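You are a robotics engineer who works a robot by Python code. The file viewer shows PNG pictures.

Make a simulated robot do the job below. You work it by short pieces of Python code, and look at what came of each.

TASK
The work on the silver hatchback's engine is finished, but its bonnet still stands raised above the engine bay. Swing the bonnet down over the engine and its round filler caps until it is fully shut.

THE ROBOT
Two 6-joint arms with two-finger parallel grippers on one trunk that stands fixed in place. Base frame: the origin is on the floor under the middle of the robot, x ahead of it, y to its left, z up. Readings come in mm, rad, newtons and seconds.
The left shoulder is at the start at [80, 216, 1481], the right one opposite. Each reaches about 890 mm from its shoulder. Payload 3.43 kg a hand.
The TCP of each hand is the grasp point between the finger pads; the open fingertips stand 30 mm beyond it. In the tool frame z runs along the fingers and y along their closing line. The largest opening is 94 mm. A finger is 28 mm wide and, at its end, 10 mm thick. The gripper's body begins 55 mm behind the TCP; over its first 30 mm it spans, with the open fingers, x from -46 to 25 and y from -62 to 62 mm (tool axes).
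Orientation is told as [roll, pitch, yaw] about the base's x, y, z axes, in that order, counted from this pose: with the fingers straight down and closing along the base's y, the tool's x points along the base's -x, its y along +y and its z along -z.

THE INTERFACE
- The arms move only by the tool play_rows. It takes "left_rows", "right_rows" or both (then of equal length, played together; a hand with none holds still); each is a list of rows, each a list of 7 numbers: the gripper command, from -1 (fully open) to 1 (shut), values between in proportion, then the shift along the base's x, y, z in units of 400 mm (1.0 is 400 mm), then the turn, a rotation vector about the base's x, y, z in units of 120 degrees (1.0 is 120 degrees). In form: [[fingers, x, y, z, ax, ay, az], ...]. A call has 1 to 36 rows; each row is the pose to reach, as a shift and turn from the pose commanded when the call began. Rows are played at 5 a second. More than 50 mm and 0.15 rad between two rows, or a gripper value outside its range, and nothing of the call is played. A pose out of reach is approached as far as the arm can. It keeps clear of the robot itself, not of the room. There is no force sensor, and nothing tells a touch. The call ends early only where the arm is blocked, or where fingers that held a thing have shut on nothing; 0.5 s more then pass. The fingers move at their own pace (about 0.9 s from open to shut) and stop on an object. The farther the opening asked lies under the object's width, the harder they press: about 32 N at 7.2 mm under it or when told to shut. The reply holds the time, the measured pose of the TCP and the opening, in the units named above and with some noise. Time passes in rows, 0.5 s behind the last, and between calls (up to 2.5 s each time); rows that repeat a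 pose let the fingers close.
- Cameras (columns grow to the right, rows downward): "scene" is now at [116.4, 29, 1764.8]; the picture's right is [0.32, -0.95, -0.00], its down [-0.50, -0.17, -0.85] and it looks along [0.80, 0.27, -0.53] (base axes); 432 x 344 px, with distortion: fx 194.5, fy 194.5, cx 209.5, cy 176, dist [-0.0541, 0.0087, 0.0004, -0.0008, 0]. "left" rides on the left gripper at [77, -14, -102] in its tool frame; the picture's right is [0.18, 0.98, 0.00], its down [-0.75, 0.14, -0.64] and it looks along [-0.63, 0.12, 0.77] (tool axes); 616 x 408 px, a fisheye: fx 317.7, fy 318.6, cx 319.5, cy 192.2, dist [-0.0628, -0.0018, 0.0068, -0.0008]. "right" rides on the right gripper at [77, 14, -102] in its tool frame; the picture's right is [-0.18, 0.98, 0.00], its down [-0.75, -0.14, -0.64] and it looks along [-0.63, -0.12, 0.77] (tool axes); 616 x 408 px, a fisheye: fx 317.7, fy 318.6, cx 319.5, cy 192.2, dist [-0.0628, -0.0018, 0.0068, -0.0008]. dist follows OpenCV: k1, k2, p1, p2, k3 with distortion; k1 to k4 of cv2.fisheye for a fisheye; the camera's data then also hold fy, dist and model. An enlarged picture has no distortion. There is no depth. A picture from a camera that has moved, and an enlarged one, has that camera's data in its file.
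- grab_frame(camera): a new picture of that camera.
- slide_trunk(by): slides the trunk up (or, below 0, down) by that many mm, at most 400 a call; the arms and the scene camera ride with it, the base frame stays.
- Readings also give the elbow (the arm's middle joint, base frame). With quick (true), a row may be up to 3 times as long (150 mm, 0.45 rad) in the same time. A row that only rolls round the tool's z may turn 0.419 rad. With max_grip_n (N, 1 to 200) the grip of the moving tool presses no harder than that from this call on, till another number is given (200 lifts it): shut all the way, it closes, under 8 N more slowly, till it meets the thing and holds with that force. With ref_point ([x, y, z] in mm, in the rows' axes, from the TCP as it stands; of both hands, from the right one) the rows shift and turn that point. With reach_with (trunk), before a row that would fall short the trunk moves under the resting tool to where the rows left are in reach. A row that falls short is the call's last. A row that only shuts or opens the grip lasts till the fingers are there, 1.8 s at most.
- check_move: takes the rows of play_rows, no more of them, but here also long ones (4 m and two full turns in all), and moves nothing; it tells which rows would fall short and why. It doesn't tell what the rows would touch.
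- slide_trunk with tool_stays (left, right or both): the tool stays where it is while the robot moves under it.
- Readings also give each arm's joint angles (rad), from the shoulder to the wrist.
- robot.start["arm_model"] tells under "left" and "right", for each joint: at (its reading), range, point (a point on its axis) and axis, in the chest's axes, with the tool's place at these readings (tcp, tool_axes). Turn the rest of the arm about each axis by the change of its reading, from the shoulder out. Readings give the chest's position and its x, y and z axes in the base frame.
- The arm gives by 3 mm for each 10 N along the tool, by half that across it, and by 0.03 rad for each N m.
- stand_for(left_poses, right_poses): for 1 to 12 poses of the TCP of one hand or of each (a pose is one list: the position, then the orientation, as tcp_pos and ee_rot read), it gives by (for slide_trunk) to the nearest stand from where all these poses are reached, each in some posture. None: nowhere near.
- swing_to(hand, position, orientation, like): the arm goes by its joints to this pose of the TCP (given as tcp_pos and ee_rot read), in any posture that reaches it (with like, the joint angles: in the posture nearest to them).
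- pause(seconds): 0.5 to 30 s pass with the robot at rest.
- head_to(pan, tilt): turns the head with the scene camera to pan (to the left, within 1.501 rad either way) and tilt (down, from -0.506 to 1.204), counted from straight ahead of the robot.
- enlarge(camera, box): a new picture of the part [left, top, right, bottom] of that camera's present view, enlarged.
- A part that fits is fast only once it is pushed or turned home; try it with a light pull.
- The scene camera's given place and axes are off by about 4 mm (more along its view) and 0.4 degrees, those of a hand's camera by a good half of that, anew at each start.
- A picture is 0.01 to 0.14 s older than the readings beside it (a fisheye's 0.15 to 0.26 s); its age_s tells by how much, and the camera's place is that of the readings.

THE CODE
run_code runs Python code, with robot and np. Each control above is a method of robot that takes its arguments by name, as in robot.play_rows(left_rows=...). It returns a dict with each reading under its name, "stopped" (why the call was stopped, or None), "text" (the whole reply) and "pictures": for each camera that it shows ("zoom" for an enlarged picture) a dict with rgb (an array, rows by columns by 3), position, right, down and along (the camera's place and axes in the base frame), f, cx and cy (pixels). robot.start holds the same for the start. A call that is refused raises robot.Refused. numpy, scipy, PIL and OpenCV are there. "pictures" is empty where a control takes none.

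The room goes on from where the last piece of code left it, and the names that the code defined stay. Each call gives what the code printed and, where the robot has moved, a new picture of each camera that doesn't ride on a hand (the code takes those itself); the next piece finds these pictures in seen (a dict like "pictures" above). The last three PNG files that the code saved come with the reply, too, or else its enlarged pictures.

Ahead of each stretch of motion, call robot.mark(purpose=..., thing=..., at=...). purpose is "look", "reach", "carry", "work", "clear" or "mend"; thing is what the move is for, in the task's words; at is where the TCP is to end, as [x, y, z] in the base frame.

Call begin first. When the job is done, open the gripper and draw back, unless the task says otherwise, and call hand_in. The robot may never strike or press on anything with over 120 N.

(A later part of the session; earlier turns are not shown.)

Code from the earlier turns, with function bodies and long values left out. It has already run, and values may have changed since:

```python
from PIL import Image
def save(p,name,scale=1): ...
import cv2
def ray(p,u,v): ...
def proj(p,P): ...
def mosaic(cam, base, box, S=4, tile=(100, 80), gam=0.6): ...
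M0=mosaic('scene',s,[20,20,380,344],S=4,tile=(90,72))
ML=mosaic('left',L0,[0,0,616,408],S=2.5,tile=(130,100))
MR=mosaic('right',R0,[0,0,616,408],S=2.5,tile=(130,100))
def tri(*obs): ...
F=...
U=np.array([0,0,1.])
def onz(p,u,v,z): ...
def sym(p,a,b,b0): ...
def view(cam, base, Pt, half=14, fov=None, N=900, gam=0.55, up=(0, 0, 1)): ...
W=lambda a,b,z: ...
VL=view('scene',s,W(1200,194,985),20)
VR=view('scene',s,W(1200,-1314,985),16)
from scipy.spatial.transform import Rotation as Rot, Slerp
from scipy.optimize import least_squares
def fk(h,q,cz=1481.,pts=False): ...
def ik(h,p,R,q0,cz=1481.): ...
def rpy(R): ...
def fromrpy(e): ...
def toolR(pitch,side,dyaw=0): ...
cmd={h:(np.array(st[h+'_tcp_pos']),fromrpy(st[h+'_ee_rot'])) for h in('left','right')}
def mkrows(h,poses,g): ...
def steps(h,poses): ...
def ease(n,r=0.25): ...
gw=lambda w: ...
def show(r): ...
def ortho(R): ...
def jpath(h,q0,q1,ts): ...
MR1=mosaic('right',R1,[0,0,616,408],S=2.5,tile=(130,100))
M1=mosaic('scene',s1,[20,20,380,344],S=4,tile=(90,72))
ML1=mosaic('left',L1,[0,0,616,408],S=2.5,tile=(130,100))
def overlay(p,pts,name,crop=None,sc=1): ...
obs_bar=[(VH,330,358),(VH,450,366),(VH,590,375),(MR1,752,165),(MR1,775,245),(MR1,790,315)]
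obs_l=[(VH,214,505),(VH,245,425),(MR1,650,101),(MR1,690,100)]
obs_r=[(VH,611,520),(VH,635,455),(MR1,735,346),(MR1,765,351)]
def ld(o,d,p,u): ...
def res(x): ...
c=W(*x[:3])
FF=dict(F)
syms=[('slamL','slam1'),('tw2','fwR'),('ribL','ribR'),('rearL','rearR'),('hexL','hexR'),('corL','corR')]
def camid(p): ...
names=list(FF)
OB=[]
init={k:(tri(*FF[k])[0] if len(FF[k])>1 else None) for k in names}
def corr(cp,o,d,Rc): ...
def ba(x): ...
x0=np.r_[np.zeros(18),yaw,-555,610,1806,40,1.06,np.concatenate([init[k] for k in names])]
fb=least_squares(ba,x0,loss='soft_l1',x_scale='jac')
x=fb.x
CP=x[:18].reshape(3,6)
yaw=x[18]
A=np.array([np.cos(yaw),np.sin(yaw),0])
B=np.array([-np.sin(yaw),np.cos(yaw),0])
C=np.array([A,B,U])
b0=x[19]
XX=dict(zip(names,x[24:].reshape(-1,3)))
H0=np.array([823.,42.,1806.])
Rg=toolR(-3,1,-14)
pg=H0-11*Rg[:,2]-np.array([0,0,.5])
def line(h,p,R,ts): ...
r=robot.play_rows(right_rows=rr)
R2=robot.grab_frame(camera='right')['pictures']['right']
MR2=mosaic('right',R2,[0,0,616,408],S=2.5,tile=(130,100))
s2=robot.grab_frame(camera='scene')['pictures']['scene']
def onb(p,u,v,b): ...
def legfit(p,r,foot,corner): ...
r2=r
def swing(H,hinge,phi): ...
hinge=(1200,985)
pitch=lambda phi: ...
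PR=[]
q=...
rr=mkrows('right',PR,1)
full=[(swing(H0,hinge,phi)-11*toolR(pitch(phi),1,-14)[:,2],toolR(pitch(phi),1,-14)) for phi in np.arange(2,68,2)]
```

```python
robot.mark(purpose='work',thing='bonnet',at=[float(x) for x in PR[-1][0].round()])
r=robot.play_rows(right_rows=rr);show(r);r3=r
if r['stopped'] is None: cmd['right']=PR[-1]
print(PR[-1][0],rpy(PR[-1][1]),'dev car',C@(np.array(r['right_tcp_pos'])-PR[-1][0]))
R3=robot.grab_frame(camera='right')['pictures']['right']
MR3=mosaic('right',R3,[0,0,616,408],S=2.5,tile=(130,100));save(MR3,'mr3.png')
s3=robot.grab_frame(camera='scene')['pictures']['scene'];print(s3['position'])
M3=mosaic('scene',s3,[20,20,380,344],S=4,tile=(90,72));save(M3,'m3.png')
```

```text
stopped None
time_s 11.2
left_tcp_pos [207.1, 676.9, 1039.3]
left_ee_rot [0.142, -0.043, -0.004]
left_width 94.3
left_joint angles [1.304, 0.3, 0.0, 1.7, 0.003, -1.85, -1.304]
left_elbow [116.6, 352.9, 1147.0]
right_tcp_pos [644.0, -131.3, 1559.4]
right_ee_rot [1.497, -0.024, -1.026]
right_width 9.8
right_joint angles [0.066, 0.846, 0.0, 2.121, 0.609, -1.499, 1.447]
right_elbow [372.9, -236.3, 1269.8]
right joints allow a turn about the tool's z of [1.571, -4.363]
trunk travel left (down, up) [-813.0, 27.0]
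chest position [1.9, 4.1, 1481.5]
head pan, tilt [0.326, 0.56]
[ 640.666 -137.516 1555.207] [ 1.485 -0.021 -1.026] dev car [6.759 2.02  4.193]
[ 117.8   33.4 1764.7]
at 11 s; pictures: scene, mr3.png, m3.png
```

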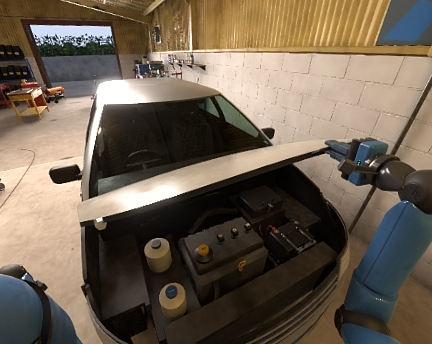

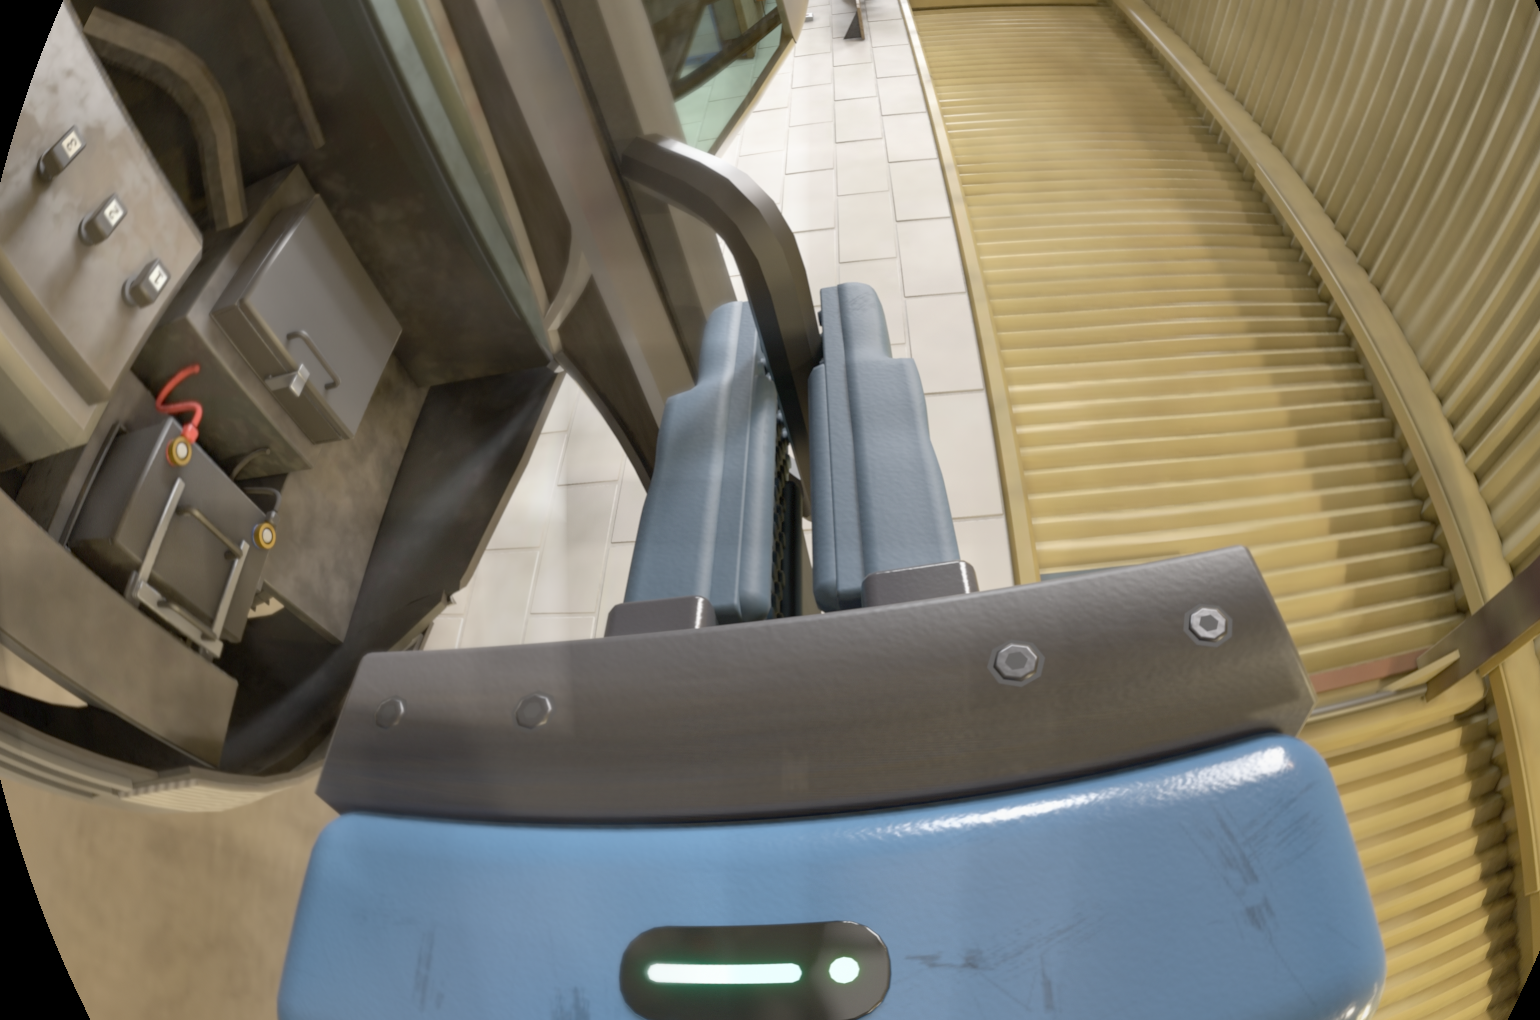

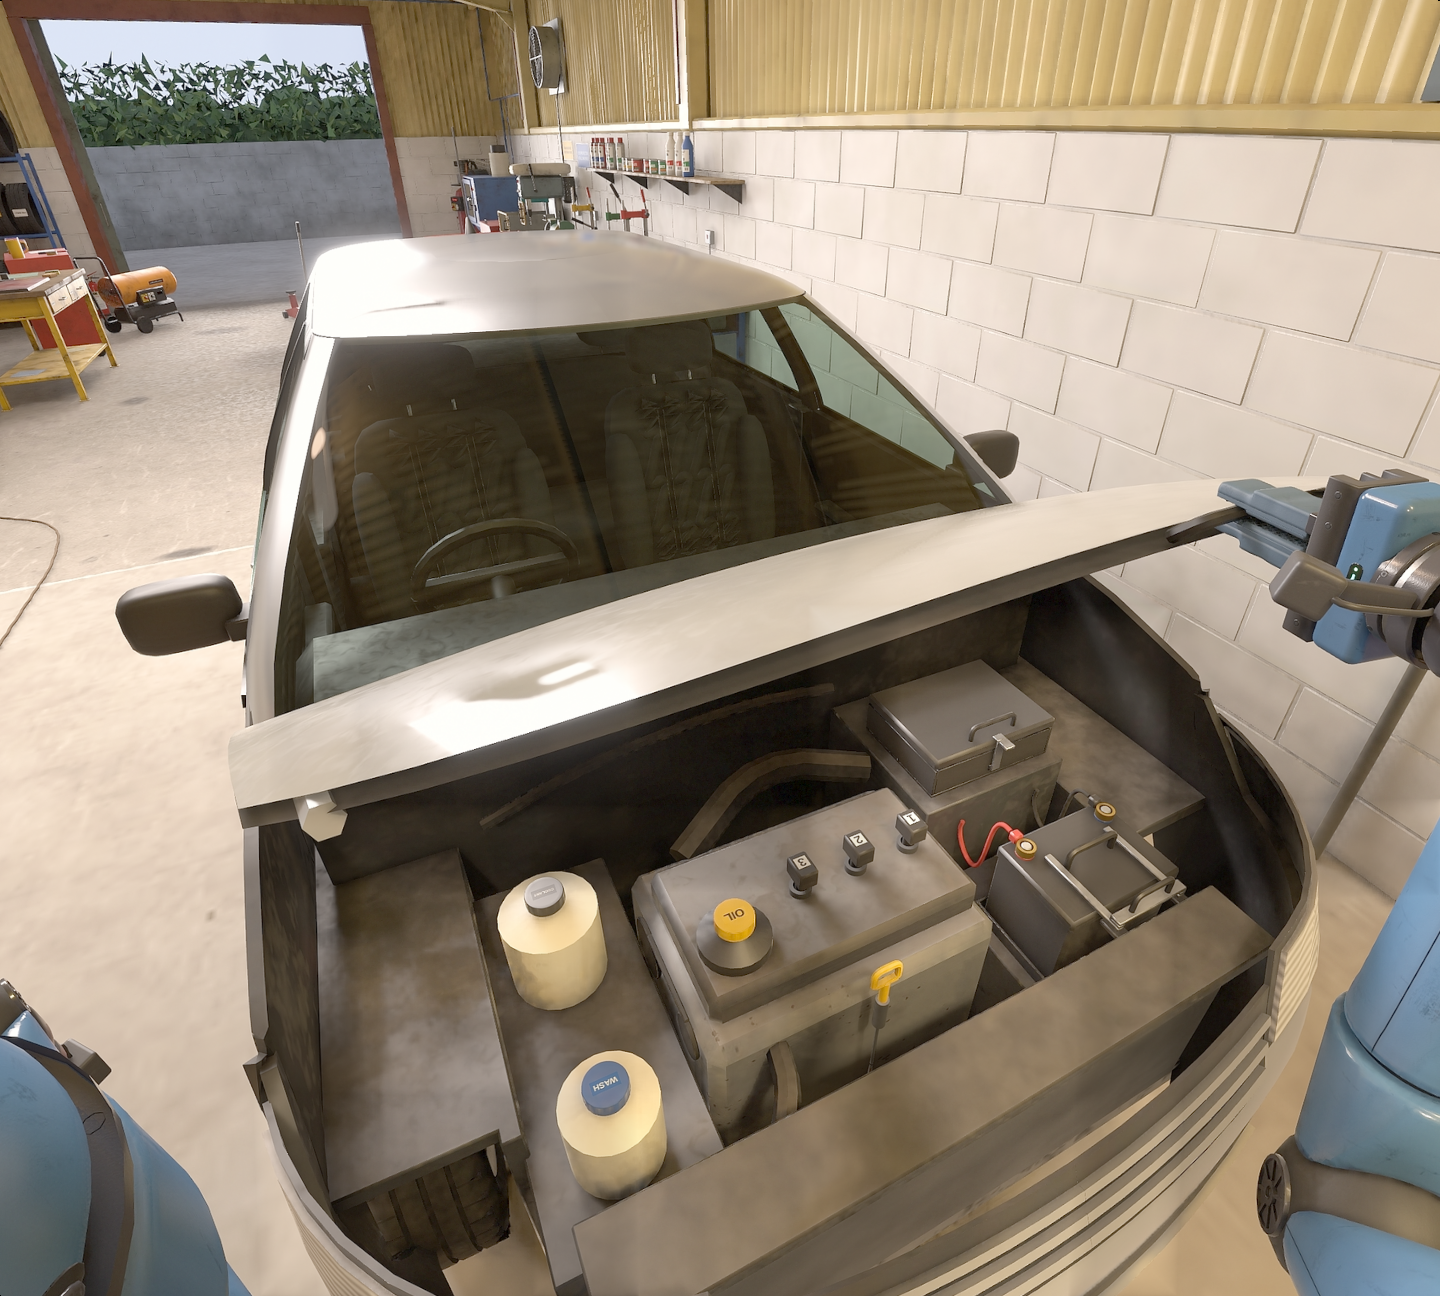

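```python
def cray(p,u,v,ci,bp=None):
    bp=bp or p
    return corr(CP[ci],*ray(p,u,v),np.c_[bp['right'],bp['down'],bp['along']])
def onb2(p,u,v,b,ci):
    o,d=cray(p,u,v,ci);return C@(o+d*(b-o@B)/(d@B))
legfit(MR2,r2,(580,215),(755,222));legfit(MR3,r3,(635,160),(750,205))
print(onb2(M1,238,461,40,0),onb2(M3,324,823,40,0))
print(onb2(M1,173,516,101.8,0),onb2(M3,238,810,101.8,0))
def crop(p,b,sc): return np.array(Image.fromarray(p['rgb'].astype(np.uint8)).crop(b).resize(((b[2]-b[0])*sc,(b[3]-b[1])*sc),Image.LANCZOS))
Image.fromarray(np.hstack([crop(MR2,(550,100,900,550),2),crop(MR3,(550,100,900,550),2)])).save('c.png')
def bar(r,zt): return C@(np.array(r['right_tcp_pos'])+fromrpy(r['right_ee_rot'])[:,2]*zt)
h2=bar(r2,14.8);h3=bar(r3,17);print(h2,h3)
for hz in (940,960,985,1010):
    for ha in (1170,1200,1230): print(ha,hz,round(np.hypot(h3[0]-ha,h3[2]-hz)-np.hypot(h2[0]-ha,h2[2]-hz),1),end=' | ')
    print()
```

```text
foot [ 627.001 -514.609 1776.44 ] corner [ 612.975 -514.609 1805.183] leg elev 63.98970118050232 bar in tool [-2.064  0.329 14.77 ]
foot [ 401.718 -514.609 1535.165] corner [ 380.451 -514.609 1558.09 ] leg elev 47.14714590471642 bar in tool [-0.592  0.16  20.135]
[ 717.581   40.    1573.788] [ 547.555   40.    1379.107]
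[ 761.737  101.8   1526.639] [ 610.985  101.8   1358.919]
[ 613.522 -552.617 1804.869] [ 377.548 -553.277 1558.147]
1170 940 -23.4 | 1200 940 -16.1 | 1230 940 -9.1 | 
1170 960 -18.8 | 1200 960 -11.5 | 1230 960 -4.5 | 
1170 985 -12.9 | 1200 985 -5.6 | 1230 985 1.4 | 
1170 1010 -6.7 | 1200 1010 0.6 | 1230 1010 7.6 |
at 11 s; pictures: c.png
```

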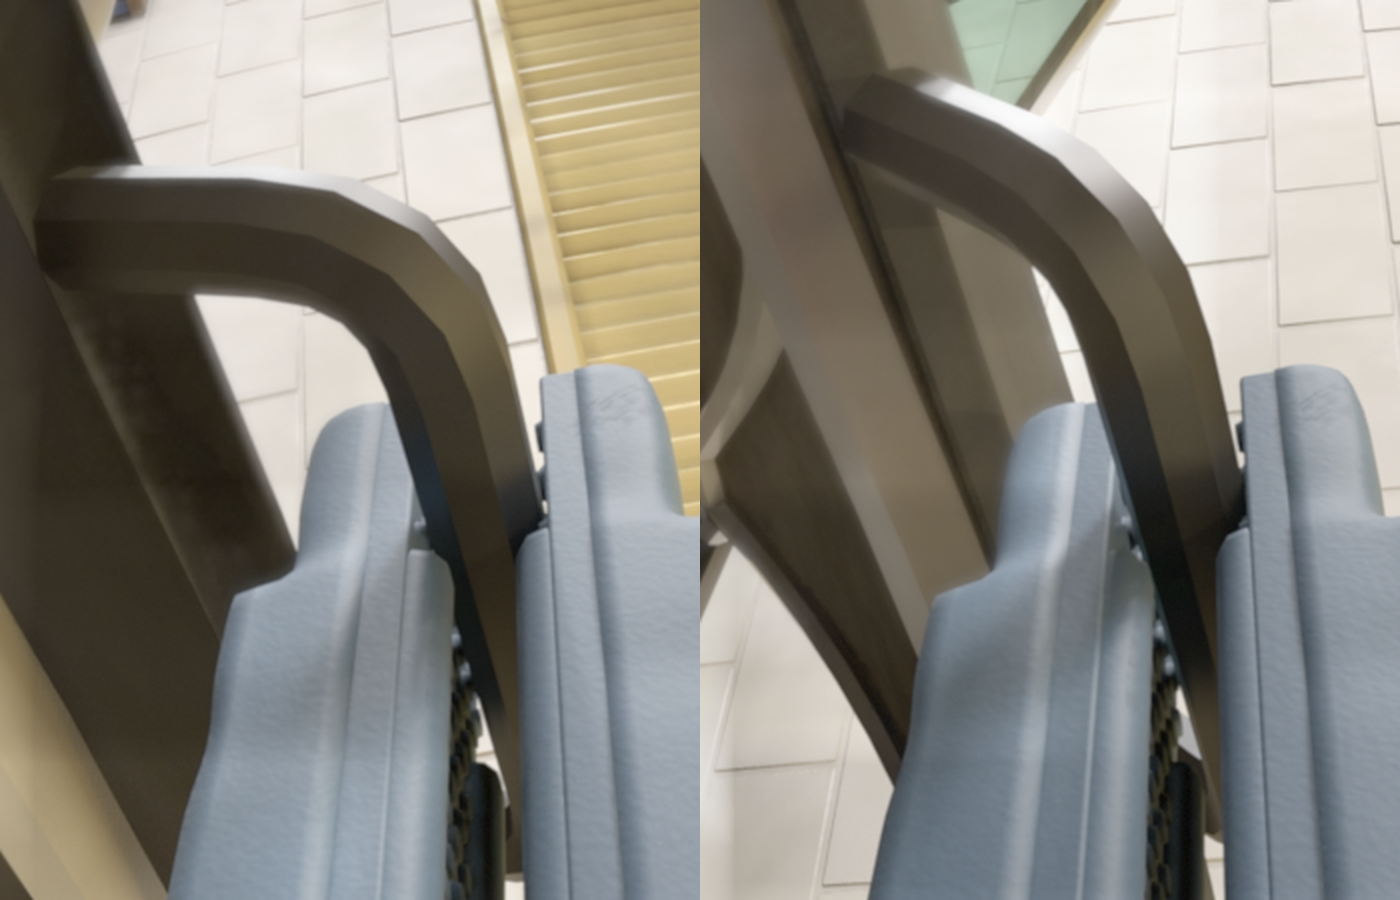

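```python
V3=view('right',R3,W(1150,-1240,1030),26,N=800)
def review(z,Pt,f,N=800):
    al=np.array(Pt)-z['position'];al/=np.linalg.norm(al);ri=np.cross(al,U);ri/=np.linalg.norm(ri);dn=np.cross(al,ri)
    q=dict(position=z['position'],right=ri,down=dn,along=al,f=f,cx=N/2,cy=N/2)
    uu,vv=np.meshgrid(np.arange(N),np.arange(N));D=((uu.reshape(-1,1)-N/2)*ri+(vv.reshape(-1,1)-N/2)*dn)/f+al
    m=proj(z,D*1000+z['position']).reshape(N,N,2).astype(np.float32)
    q['rgb']=np.clip(cv2.remap(z['rgb'].astype(np.float32),m[...,0],m[...,1],cv2.INTER_CUBIC),0,255);return q
V2=review(MR2,W(1150,-1240,1030),V3['f'])
save(dict(rgb=np.hstack([V2['rgb'],V3['rgb']])),'c.png')
```

```text
at 11 s; pictures: c.png
```

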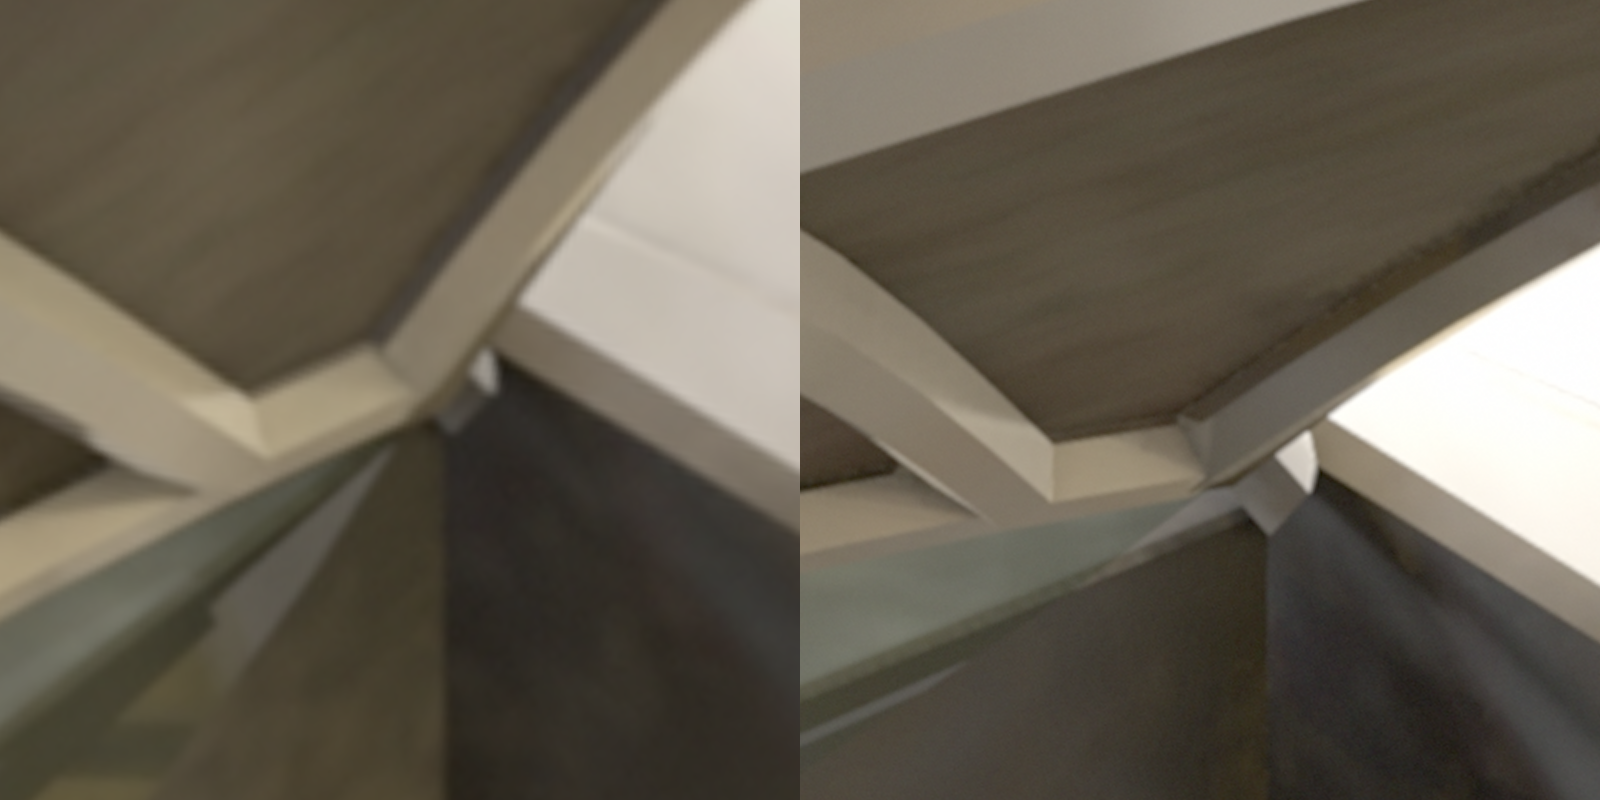

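```python
def anch(p,uv,ref,ci,bp):
    # ray, turned so that the fixed pillar tip lands on its known place
    o,d=cray(p,*uv,ci,bp);_,dr=cray(p,*ref,ci,bp);t=XX['rearR']-o;t/=np.linalg.norm(t)
    return o,Rot.from_rotvec(np.cross(dr,t)).apply(d)
J=[[anch(VR,a,(432,486),0,M0),anch(V2,b,(452,433),2,MR2),anch(V3,c_,(470,535),2,MR3)] for a,b,c_ in(((253,365),(266,456),(253,500)),((237,325),(252,398),(253,445)))]
def rd(X,od): return np.cross(X-od[0],od[1])
def hres(x):
    hg=x[:2];ph=x[2];out=[]
    for j in range(2):
        X=W(*x[3+3*j:6+3*j]);out+=[rd(X,J[j][0]),rd(X,J[j][1]),rd(swing(X,hg,ph),J[j][2])]
    out+=[rd(swing(XX['hexL'],hg,ph),cray(M3,324,823,0))/2,rd(swing(XX['corL'],hg,ph),cray(M3,238,810,0))/3,(swing(W(*h2),hg,ph)-W(*h3))/1.5]
    return np.concatenate(out)
fh=least_squares(hres,[1200,985,20,1150,-1170,1060,1150,-1170,1080]);print(fh.x,fh.fun.round(1),np.sqrt(np.diag(np.linalg.inv(fh.jac.T@fh.jac)))[:3])
for ph in (36,38,40,42,44,46):print(ph,C@swing(W(*h3),fh.x[:2],ph),C@swing(XX['corL'],fh.x[:2],ph+fh.x[2]))
# headlight top edge
print(C@tri((M3,262,1103),(ML1,738,385))[0])
for uv in[(260,195),(350,200),(450,228)]:
    print([ (C@onz(ML1,*uv,z)).round() for z in(820,850)])
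```

```text
[ 1199.997  1005.645    19.803  1138.137 -1160.423  1078.039  1148.295 -1166.078  1086.721] [ 0.1  0.   0.3 -0.2  0.2 -0.3 -0.  -0.2 -0.1  0.6  0.2  1.4 -0.8 -0.5 -1.  -0.1  0.3 -0.2 -0.5  0.9  0.5  2.6 -1.3  0.  -0.4  0.3  0.5] [3.376 3.046 0.109]
36 [ 209.869 -553.277  969.205] [522.507 101.835 936.515]
38 [ 211.744 -553.277  934.672] [525.332 101.835 912.913]
40 [ 214.823 -553.277  900.226] [528.98  101.835 889.424]
42 [ 219.102 -553.277  865.908] [533.445 101.835 866.077]
44 [ 224.576 -553.277  831.76 ] [538.721 101.835 842.899]
46 [ 231.239 -553.277  797.825] [544.804 101.835 819.92 ]
[737.668 251.329 847.87 ]
[array([509., 142., 820.]), array([513., 163., 850.])]
[array([548., 173., 820.]), array([548., 192., 850.])]
[array([594., 198., 820.]), array([590., 214., 850.])]
at 11 s; pictures: none, as the robot has not moved
```

```python
hinge=(1200.,1005.6);RAD=991.
def pose(th,pit,rad=RAD,zt=15.):
    R=toolR(pit,1,-14);t=np.radians(th)
    return W(hinge[0]-rad*np.cos(t),bb,hinge[1]+rad*np.sin(t))-zt*R[:,2],R
hc=C@(cmd['right'][0]+15*cmd['right'][1][:,2]);bb=hc[1]
th0=np.degrees(np.arctan2(hc[2]-hinge[1],hinge[0]-hc[0]));rad0=np.hypot(hc[2]-hinge[1],hinge[0]-hc[0]);print(th0,rad0,bb)
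th1=-3.5;p0_=pitch(20);ee=ease(24,.2)
PR=[pose(th0+(th1-th0)*t,p0_+(28-p0_)*t,rad0+(RAD-rad0)*min(1,(i+1)/3)) for i,t in enumerate(ee)]
rr=mkrows('right',PR,1);print(steps('right',PR))
ck=robot.check_move(right_rows=rr+mkrows('right',[pose(t,28) for t in(-6,-8,-10,-12)],1))['text'];print(ck)
if ck.startswith('every'):
    robot.mark(purpose='work',thing='bonnet',at=[float(x) for x in PR[-1][0].round()])
    r=robot.play_rows(right_rows=rr);show(r);r4=r
    if r['stopped'] is None: cmd['right']=PR[-1]
    print(PR[-1][0],rpy(PR[-1][1]),'dev car',C@(np.array(r['right_tcp_pos'])-PR[-1][0]))
    R4=robot.grab_frame(camera='right')['pictures']['right']
    MR4=mosaic('right',R4,[0,0,616,408],S=2.5,tile=(130,100),gam=.8);save(MR4,'mr4.png')
    s4=robot.grab_frame(camera='scene')['pictures']['scene']
    M4=mosaic('scene',s4,[20,20,380,344],S=4,tile=(90,72),gam=.9);save(M4,'m4.png')
    L4=robot.grab_frame(camera='left')['pictures']['left']
    ML4=mosaic('left',L4,[0,0,616,408],S=2.5,tile=(130,100),gam=.8);save(ML4,'ml4.png')
```

```text
33.41310300991135 995.7338291550994 -554.8141774098169
(np.float64(30.816203402968917), 0.0194883994787175)
every row is in reach
stopped None
time_s 16.4
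left_tcp_pos [206.4, 676.7, 1041.2]
left_ee_rot [0.144, -0.043, -0.004]
left_width 94.3
left_joint angles [1.302, 0.3, 0.0, 1.7, 0.003, -1.852, -1.302]
left_elbow [116.6, 352.9, 1147.0]
right_tcp_pos [526.4, -246.4, 954.7]
right_ee_rot [1.102, -0.107, -0.999]
right_width 9.8
right_joint angles [0.405, -0.096, 0.0, 1.566, 1.065, -0.951, 0.105]
right_elbow [81.6, -216.9, 1118.0]
right joints allow a turn about the tool's z of [2.793, -2.967]
trunk travel left (down, up) [-813.0, 27.0]
chest position [-0.5, 1.4, 1481.8]
head pan, tilt [0.326, 0.56]
[ 530.403 -248.357  951.934] [ 1.094 -0.114 -0.999] dev car [-1.436  4.218  2.766]
at 16 s; pictures: scene, mr4.png, m4.png, ml4.png
```

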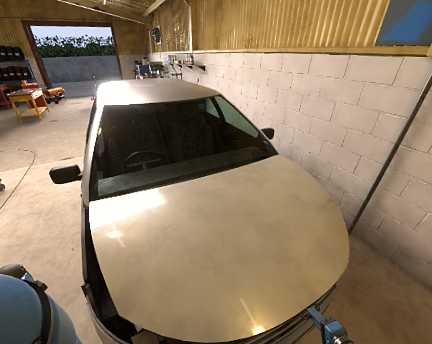

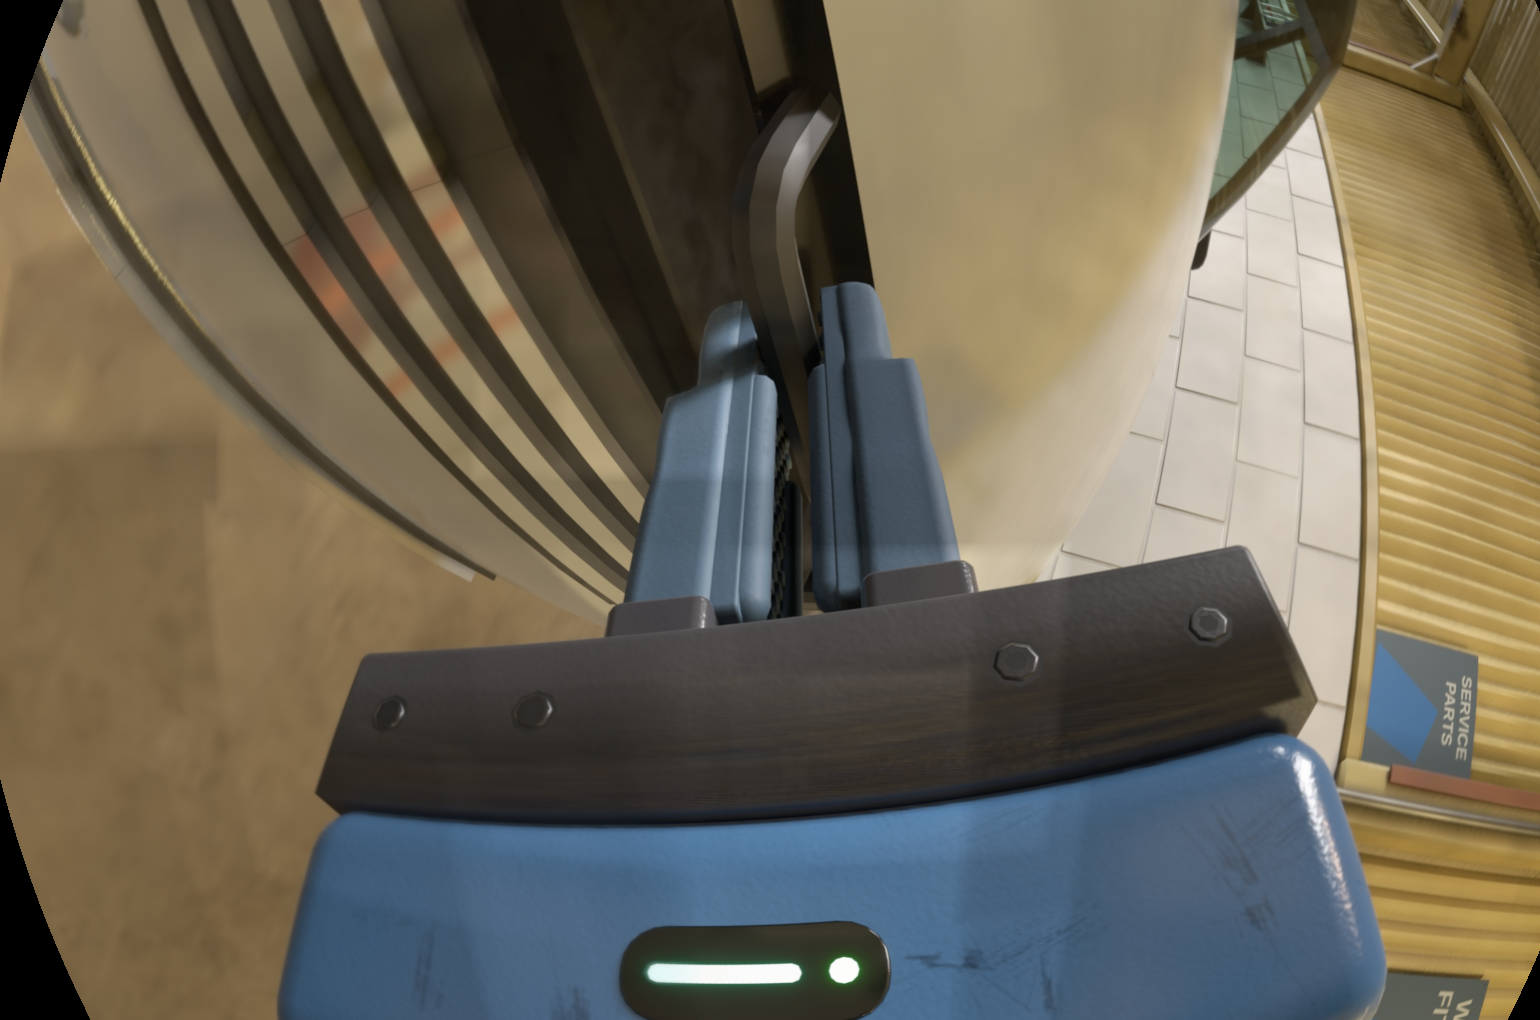

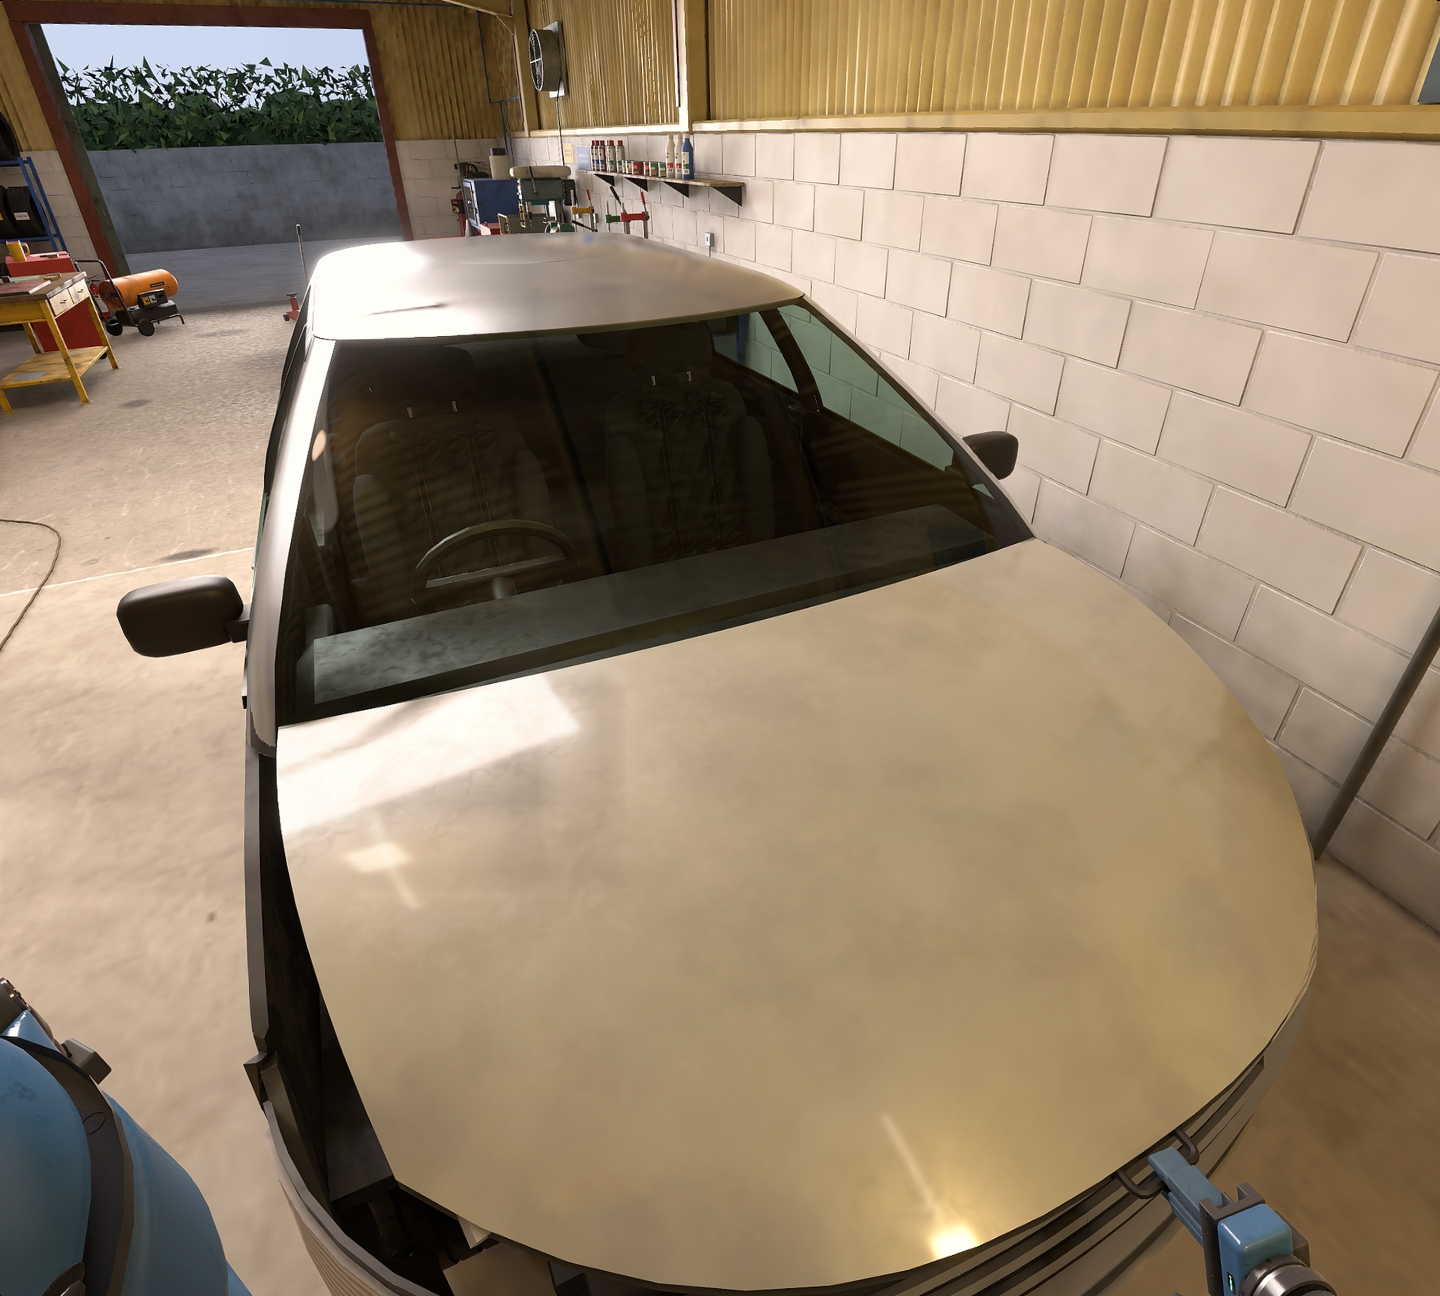

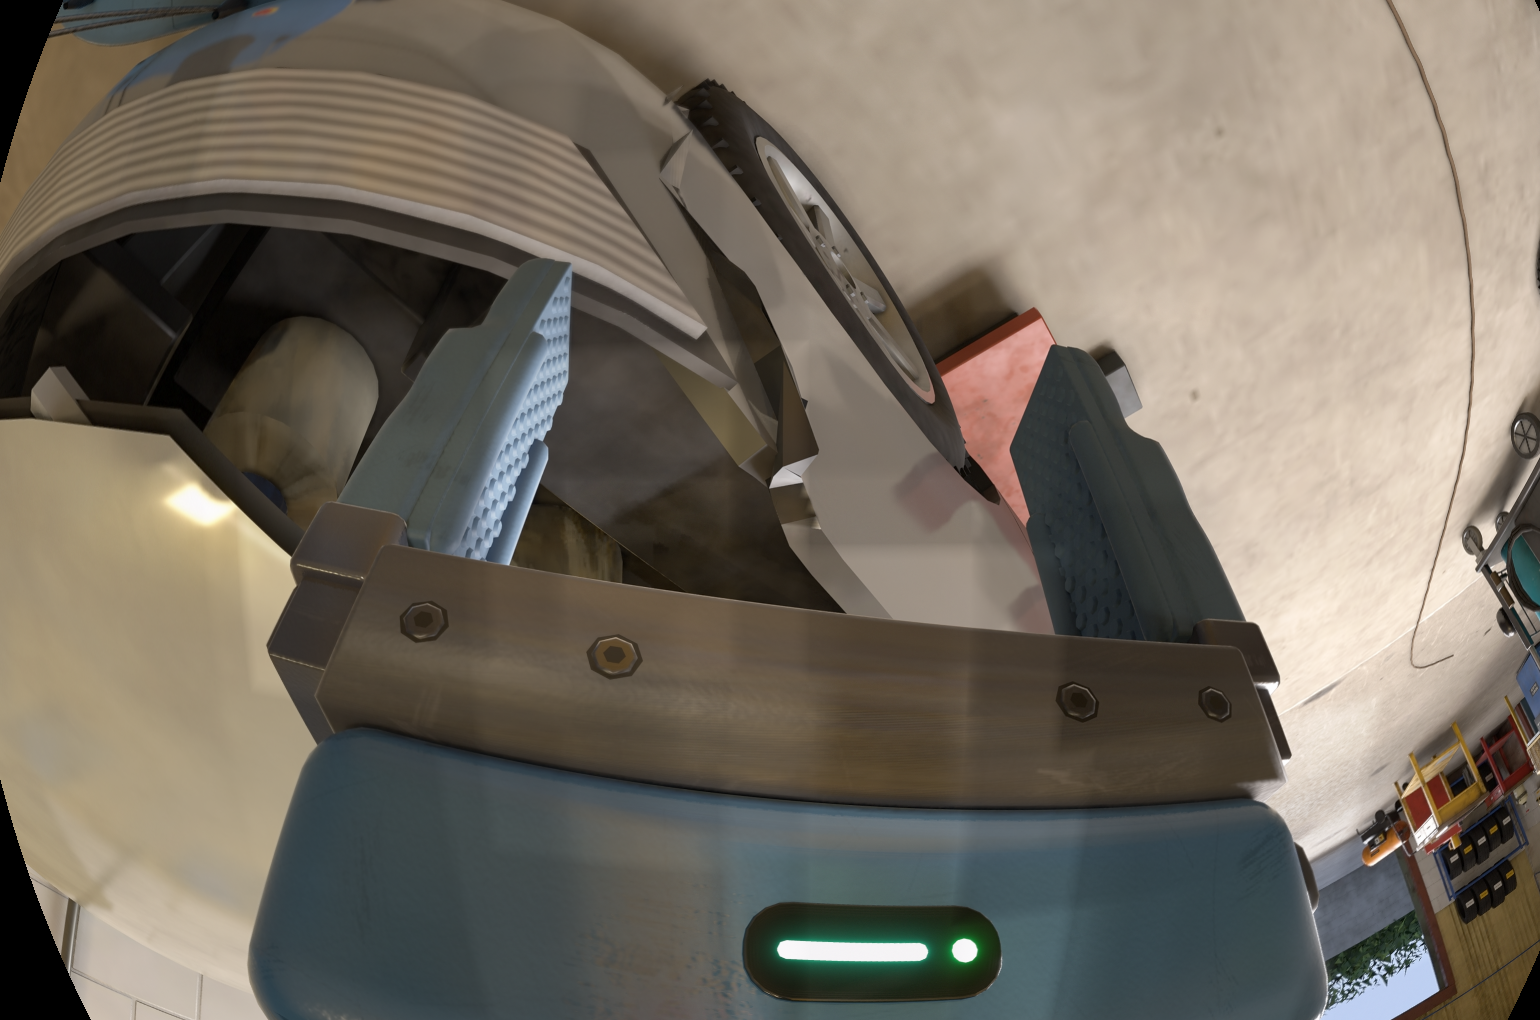

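```python
for uv in[(285,245),(305,235),(345,217),(368,207),(414,192),(441,182),(458,178),(442,165),(522,145),(118,275)]:
    print(uv,onb2(MR4,*uv,b0,2))
print('bar',bar(r4,16));legfit(MR4,r4,(815,110),(762,200))
print('corner',onb2(ML4,168,435,101.8,1),onb2(M4,396,1183,101.8,0),C@tri((ML4,168,435),(M4,396,1183))[0],C@tri((ML4,183,409),(M4,396,1183))[0])
print('rear',sym(M4,(278,727),(1034,538),b0))
MR4b=dict(MR4);MR4b['rgb']=255*(MR4['rgb']/255)**.55;save(dict(rgb=crop(MR4b,(250,0,1000,600),2)),'c.png')
```

```text
(285, 245) [ 232.942 -554.609  717.705]
(305, 235) [ 238.705 -554.609  727.391]
(345, 217) [ 248.794 -554.609  746.249]
(368, 207) [ 254.262 -554.609  756.181]
(414, 192) [ 262.154 -554.609  777.34 ]
(441, 182) [ 267.423 -554.609  787.629]
(458, 178) [ 269.412 -554.609  795.124]
(442, 165) [ 277.764 -554.609  776.841]
(522, 145) [ 287.781 -554.609  810.482]
(118, 275) [ 205.686 -554.609  480.5  ]
bar [ 210.337 -550.784  947.512]
foot [ 241.471 -514.609  944.339] corner [ 213.084 -514.609  948.328] leg elev 8.00007637782794 bar in tool [-3.216  2.007 18.911]
corner [539.616 101.8   929.862] [521.692 101.8   955.81 ] [542.865 104.414 933.583] [545.46  107.489 922.475]
rear (array([1219.588,  189.511, 1021.186]), np.float64(5.603272874261873))
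at 16 s; pictures: c.png
```

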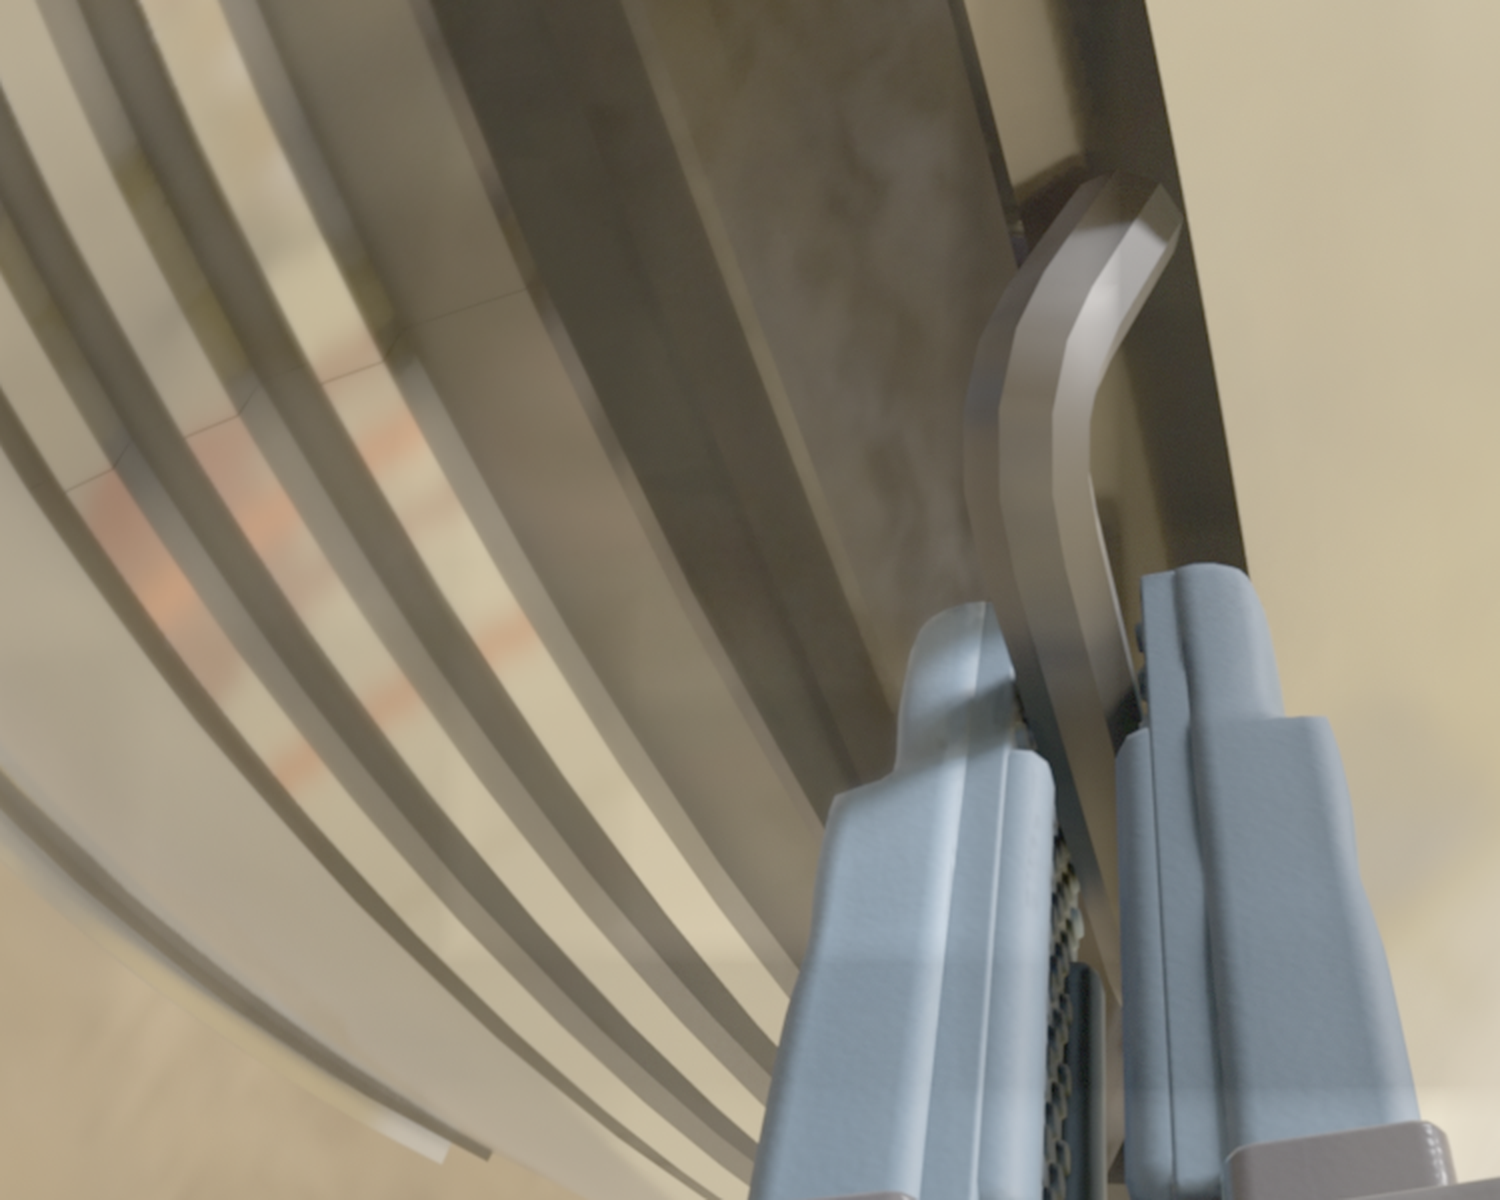

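```python
o,d=cray(MR4,515,145,2);pts=[o+d*(z-o[2])/d[2] for z in range(760,861,20)]
def cproj(p,X,ci):
    Rc=np.c_[p['right'],p['down'],p['along']];cp=CP[ci]
    X=Rot.from_rotvec(-Rc@cp[3:]/1000).apply(np.array(X)-p['position']-Rc@cp[:3])+p['position'];return X
o,d=cray(MR4,441,182,2);pts+=[o+d*(z-o[2])/d[2] for z in range(760,861,20)]
overlay(M3,cproj(M3,pts,0),'o.png',[950,1020,1250,1250],4);print(proj(M3,cproj(M3,pts,0)),(np.array(pts)@C.T).round())
```

```text
[[1062.45  1140.245]
 [1069.39  1149.313]
 [1076.741 1158.918]
 [1084.54  1169.106]
 [1092.828 1179.933]
 [1101.655 1191.462]
 [1079.939 1177.616]
 [1086.109 1184.853]
 [1092.619 1192.489]
 [1099.496 1200.555]
 [1106.775 1209.09 ]
 [1114.49  1218.137]] [[ 325. -579.  760.]
 [ 309. -568.  780.]
 [ 293. -558.  800.]
 [ 278. -548.  820.]
 [ 262. -538.  840.]
 [ 246. -527.  860.]
 [ 285. -568.  760.]
 [ 272. -558.  780.]
 [ 260. -549.  800.]
 [ 247. -539.  820.]
 [ 235. -530.  840.]
 [ 222. -521.  860.]]
at 16 s; pictures: o.png
```

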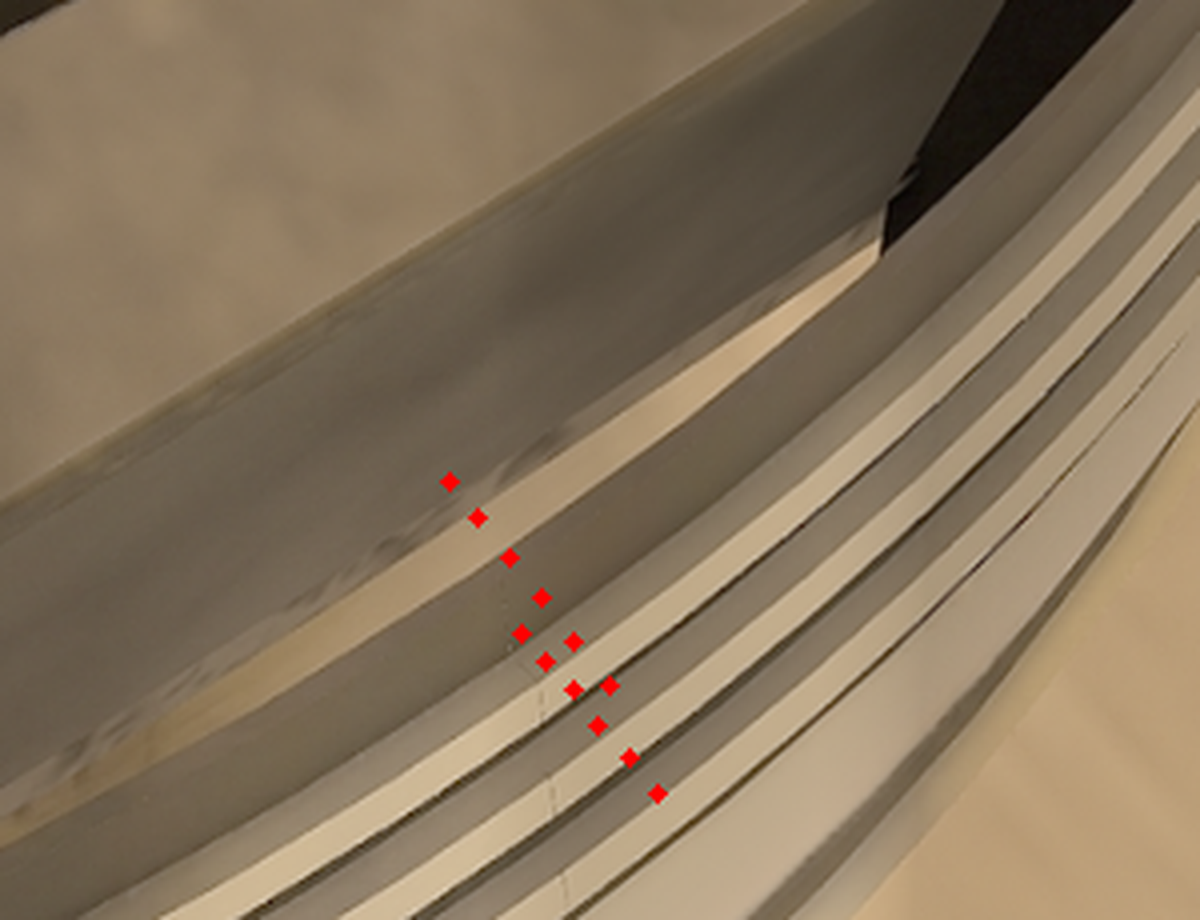

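```python
th0=-3.5;th1=-11.5;ee=ease(10,.45);bb0=bb;PR=[]
for t in ee:
    bb=bb0+2.5*t;PR.append(pose(th0+(th1-th0)*t,28+6*t))
rr=mkrows('right',PR,1);print(steps('right',PR))
ck=robot.check_move(right_rows=rr+mkrows('right',[pose(t,34) for t in(-12,-12.5,-13)],1))['text'];print(ck)
def look():
    global RR,MRR,ss,MM,LL,MLL
    RR=robot.grab_frame(camera='right')['pictures']['right']
    MRR=mosaic('right',RR,[0,0,616,408],S=2.5,tile=(130,100),gam=.6);save(MRR,'mr.png')
    ss=robot.grab_frame(camera='scene')['pictures']['scene']
    MM=mosaic('scene',ss,[20,20,380,344],S=4,tile=(90,72),gam=.9);save(MM,'m.png')
    LL=robot.grab_frame(camera='left')['pictures']['left']
    MLL=mosaic('left',LL,[0,0,616,408],S=2.5,tile=(130,100),gam=.8);save(MLL,'ml.png')
if ck.startswith('every'):
    robot.mark(purpose='work',thing='bonnet',at=[float(x) for x in PR[-1][0].round()])
    r=robot.play_rows(right_rows=rr);show(r);r5=r
    if r['stopped'] is None: cmd['right']=PR[-1]
    print(PR[-1][0],rpy(PR[-1][1]),'dev car',C@(np.array(r['right_tcp_pos'])-PR[-1][0]),bar(r,15))
    look()
```

```text
(np.float64(20.30221378340875), 0.015493906085556676)
every row is in reach
stopped stopped in row 10 (right hand): the arm was blocked; the commanded pose is now the measured one
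time_s 19.5
left_tcp_pos [206.8, 676.2, 1040.0]
left_ee_rot [0.144, -0.043, -0.004]
left_width 94.3
left_joint angles [1.302, 0.298, 0.0, 1.7, 0.003, -1.85, -1.302]
left_elbow [116.6, 352.9, 1147.0]
right_tcp_pos [540.1, -236.3, 844.5]
right_ee_rot [1.05, -0.119, -0.996]
right_width 9.8
right_joint angles [0.339, 0.052, 0.0, 1.054, 1.295, -0.744, -0.278]
right_elbow [130.2, -235.2, 1124.0]
right joints allow a turn about the tool's z of [3.316, -2.618]
trunk travel left (down, up) [-814.0, 26.0]
chest position [-0.6, 1.4, 1481.6]
head pan, tilt [0.326, 0.56]
stopped in row 10 (right hand) the arm was blocked; the commanded pose is now the measured one
[ 541.911 -233.243  816.165] [ 0.991 -0.136 -0.987] dev car [-3.444 -0.872 28.335] [ 225.913 -553.176  837.089]
at 19 s; pictures: scene, mr.png, m.png, ml.png
```

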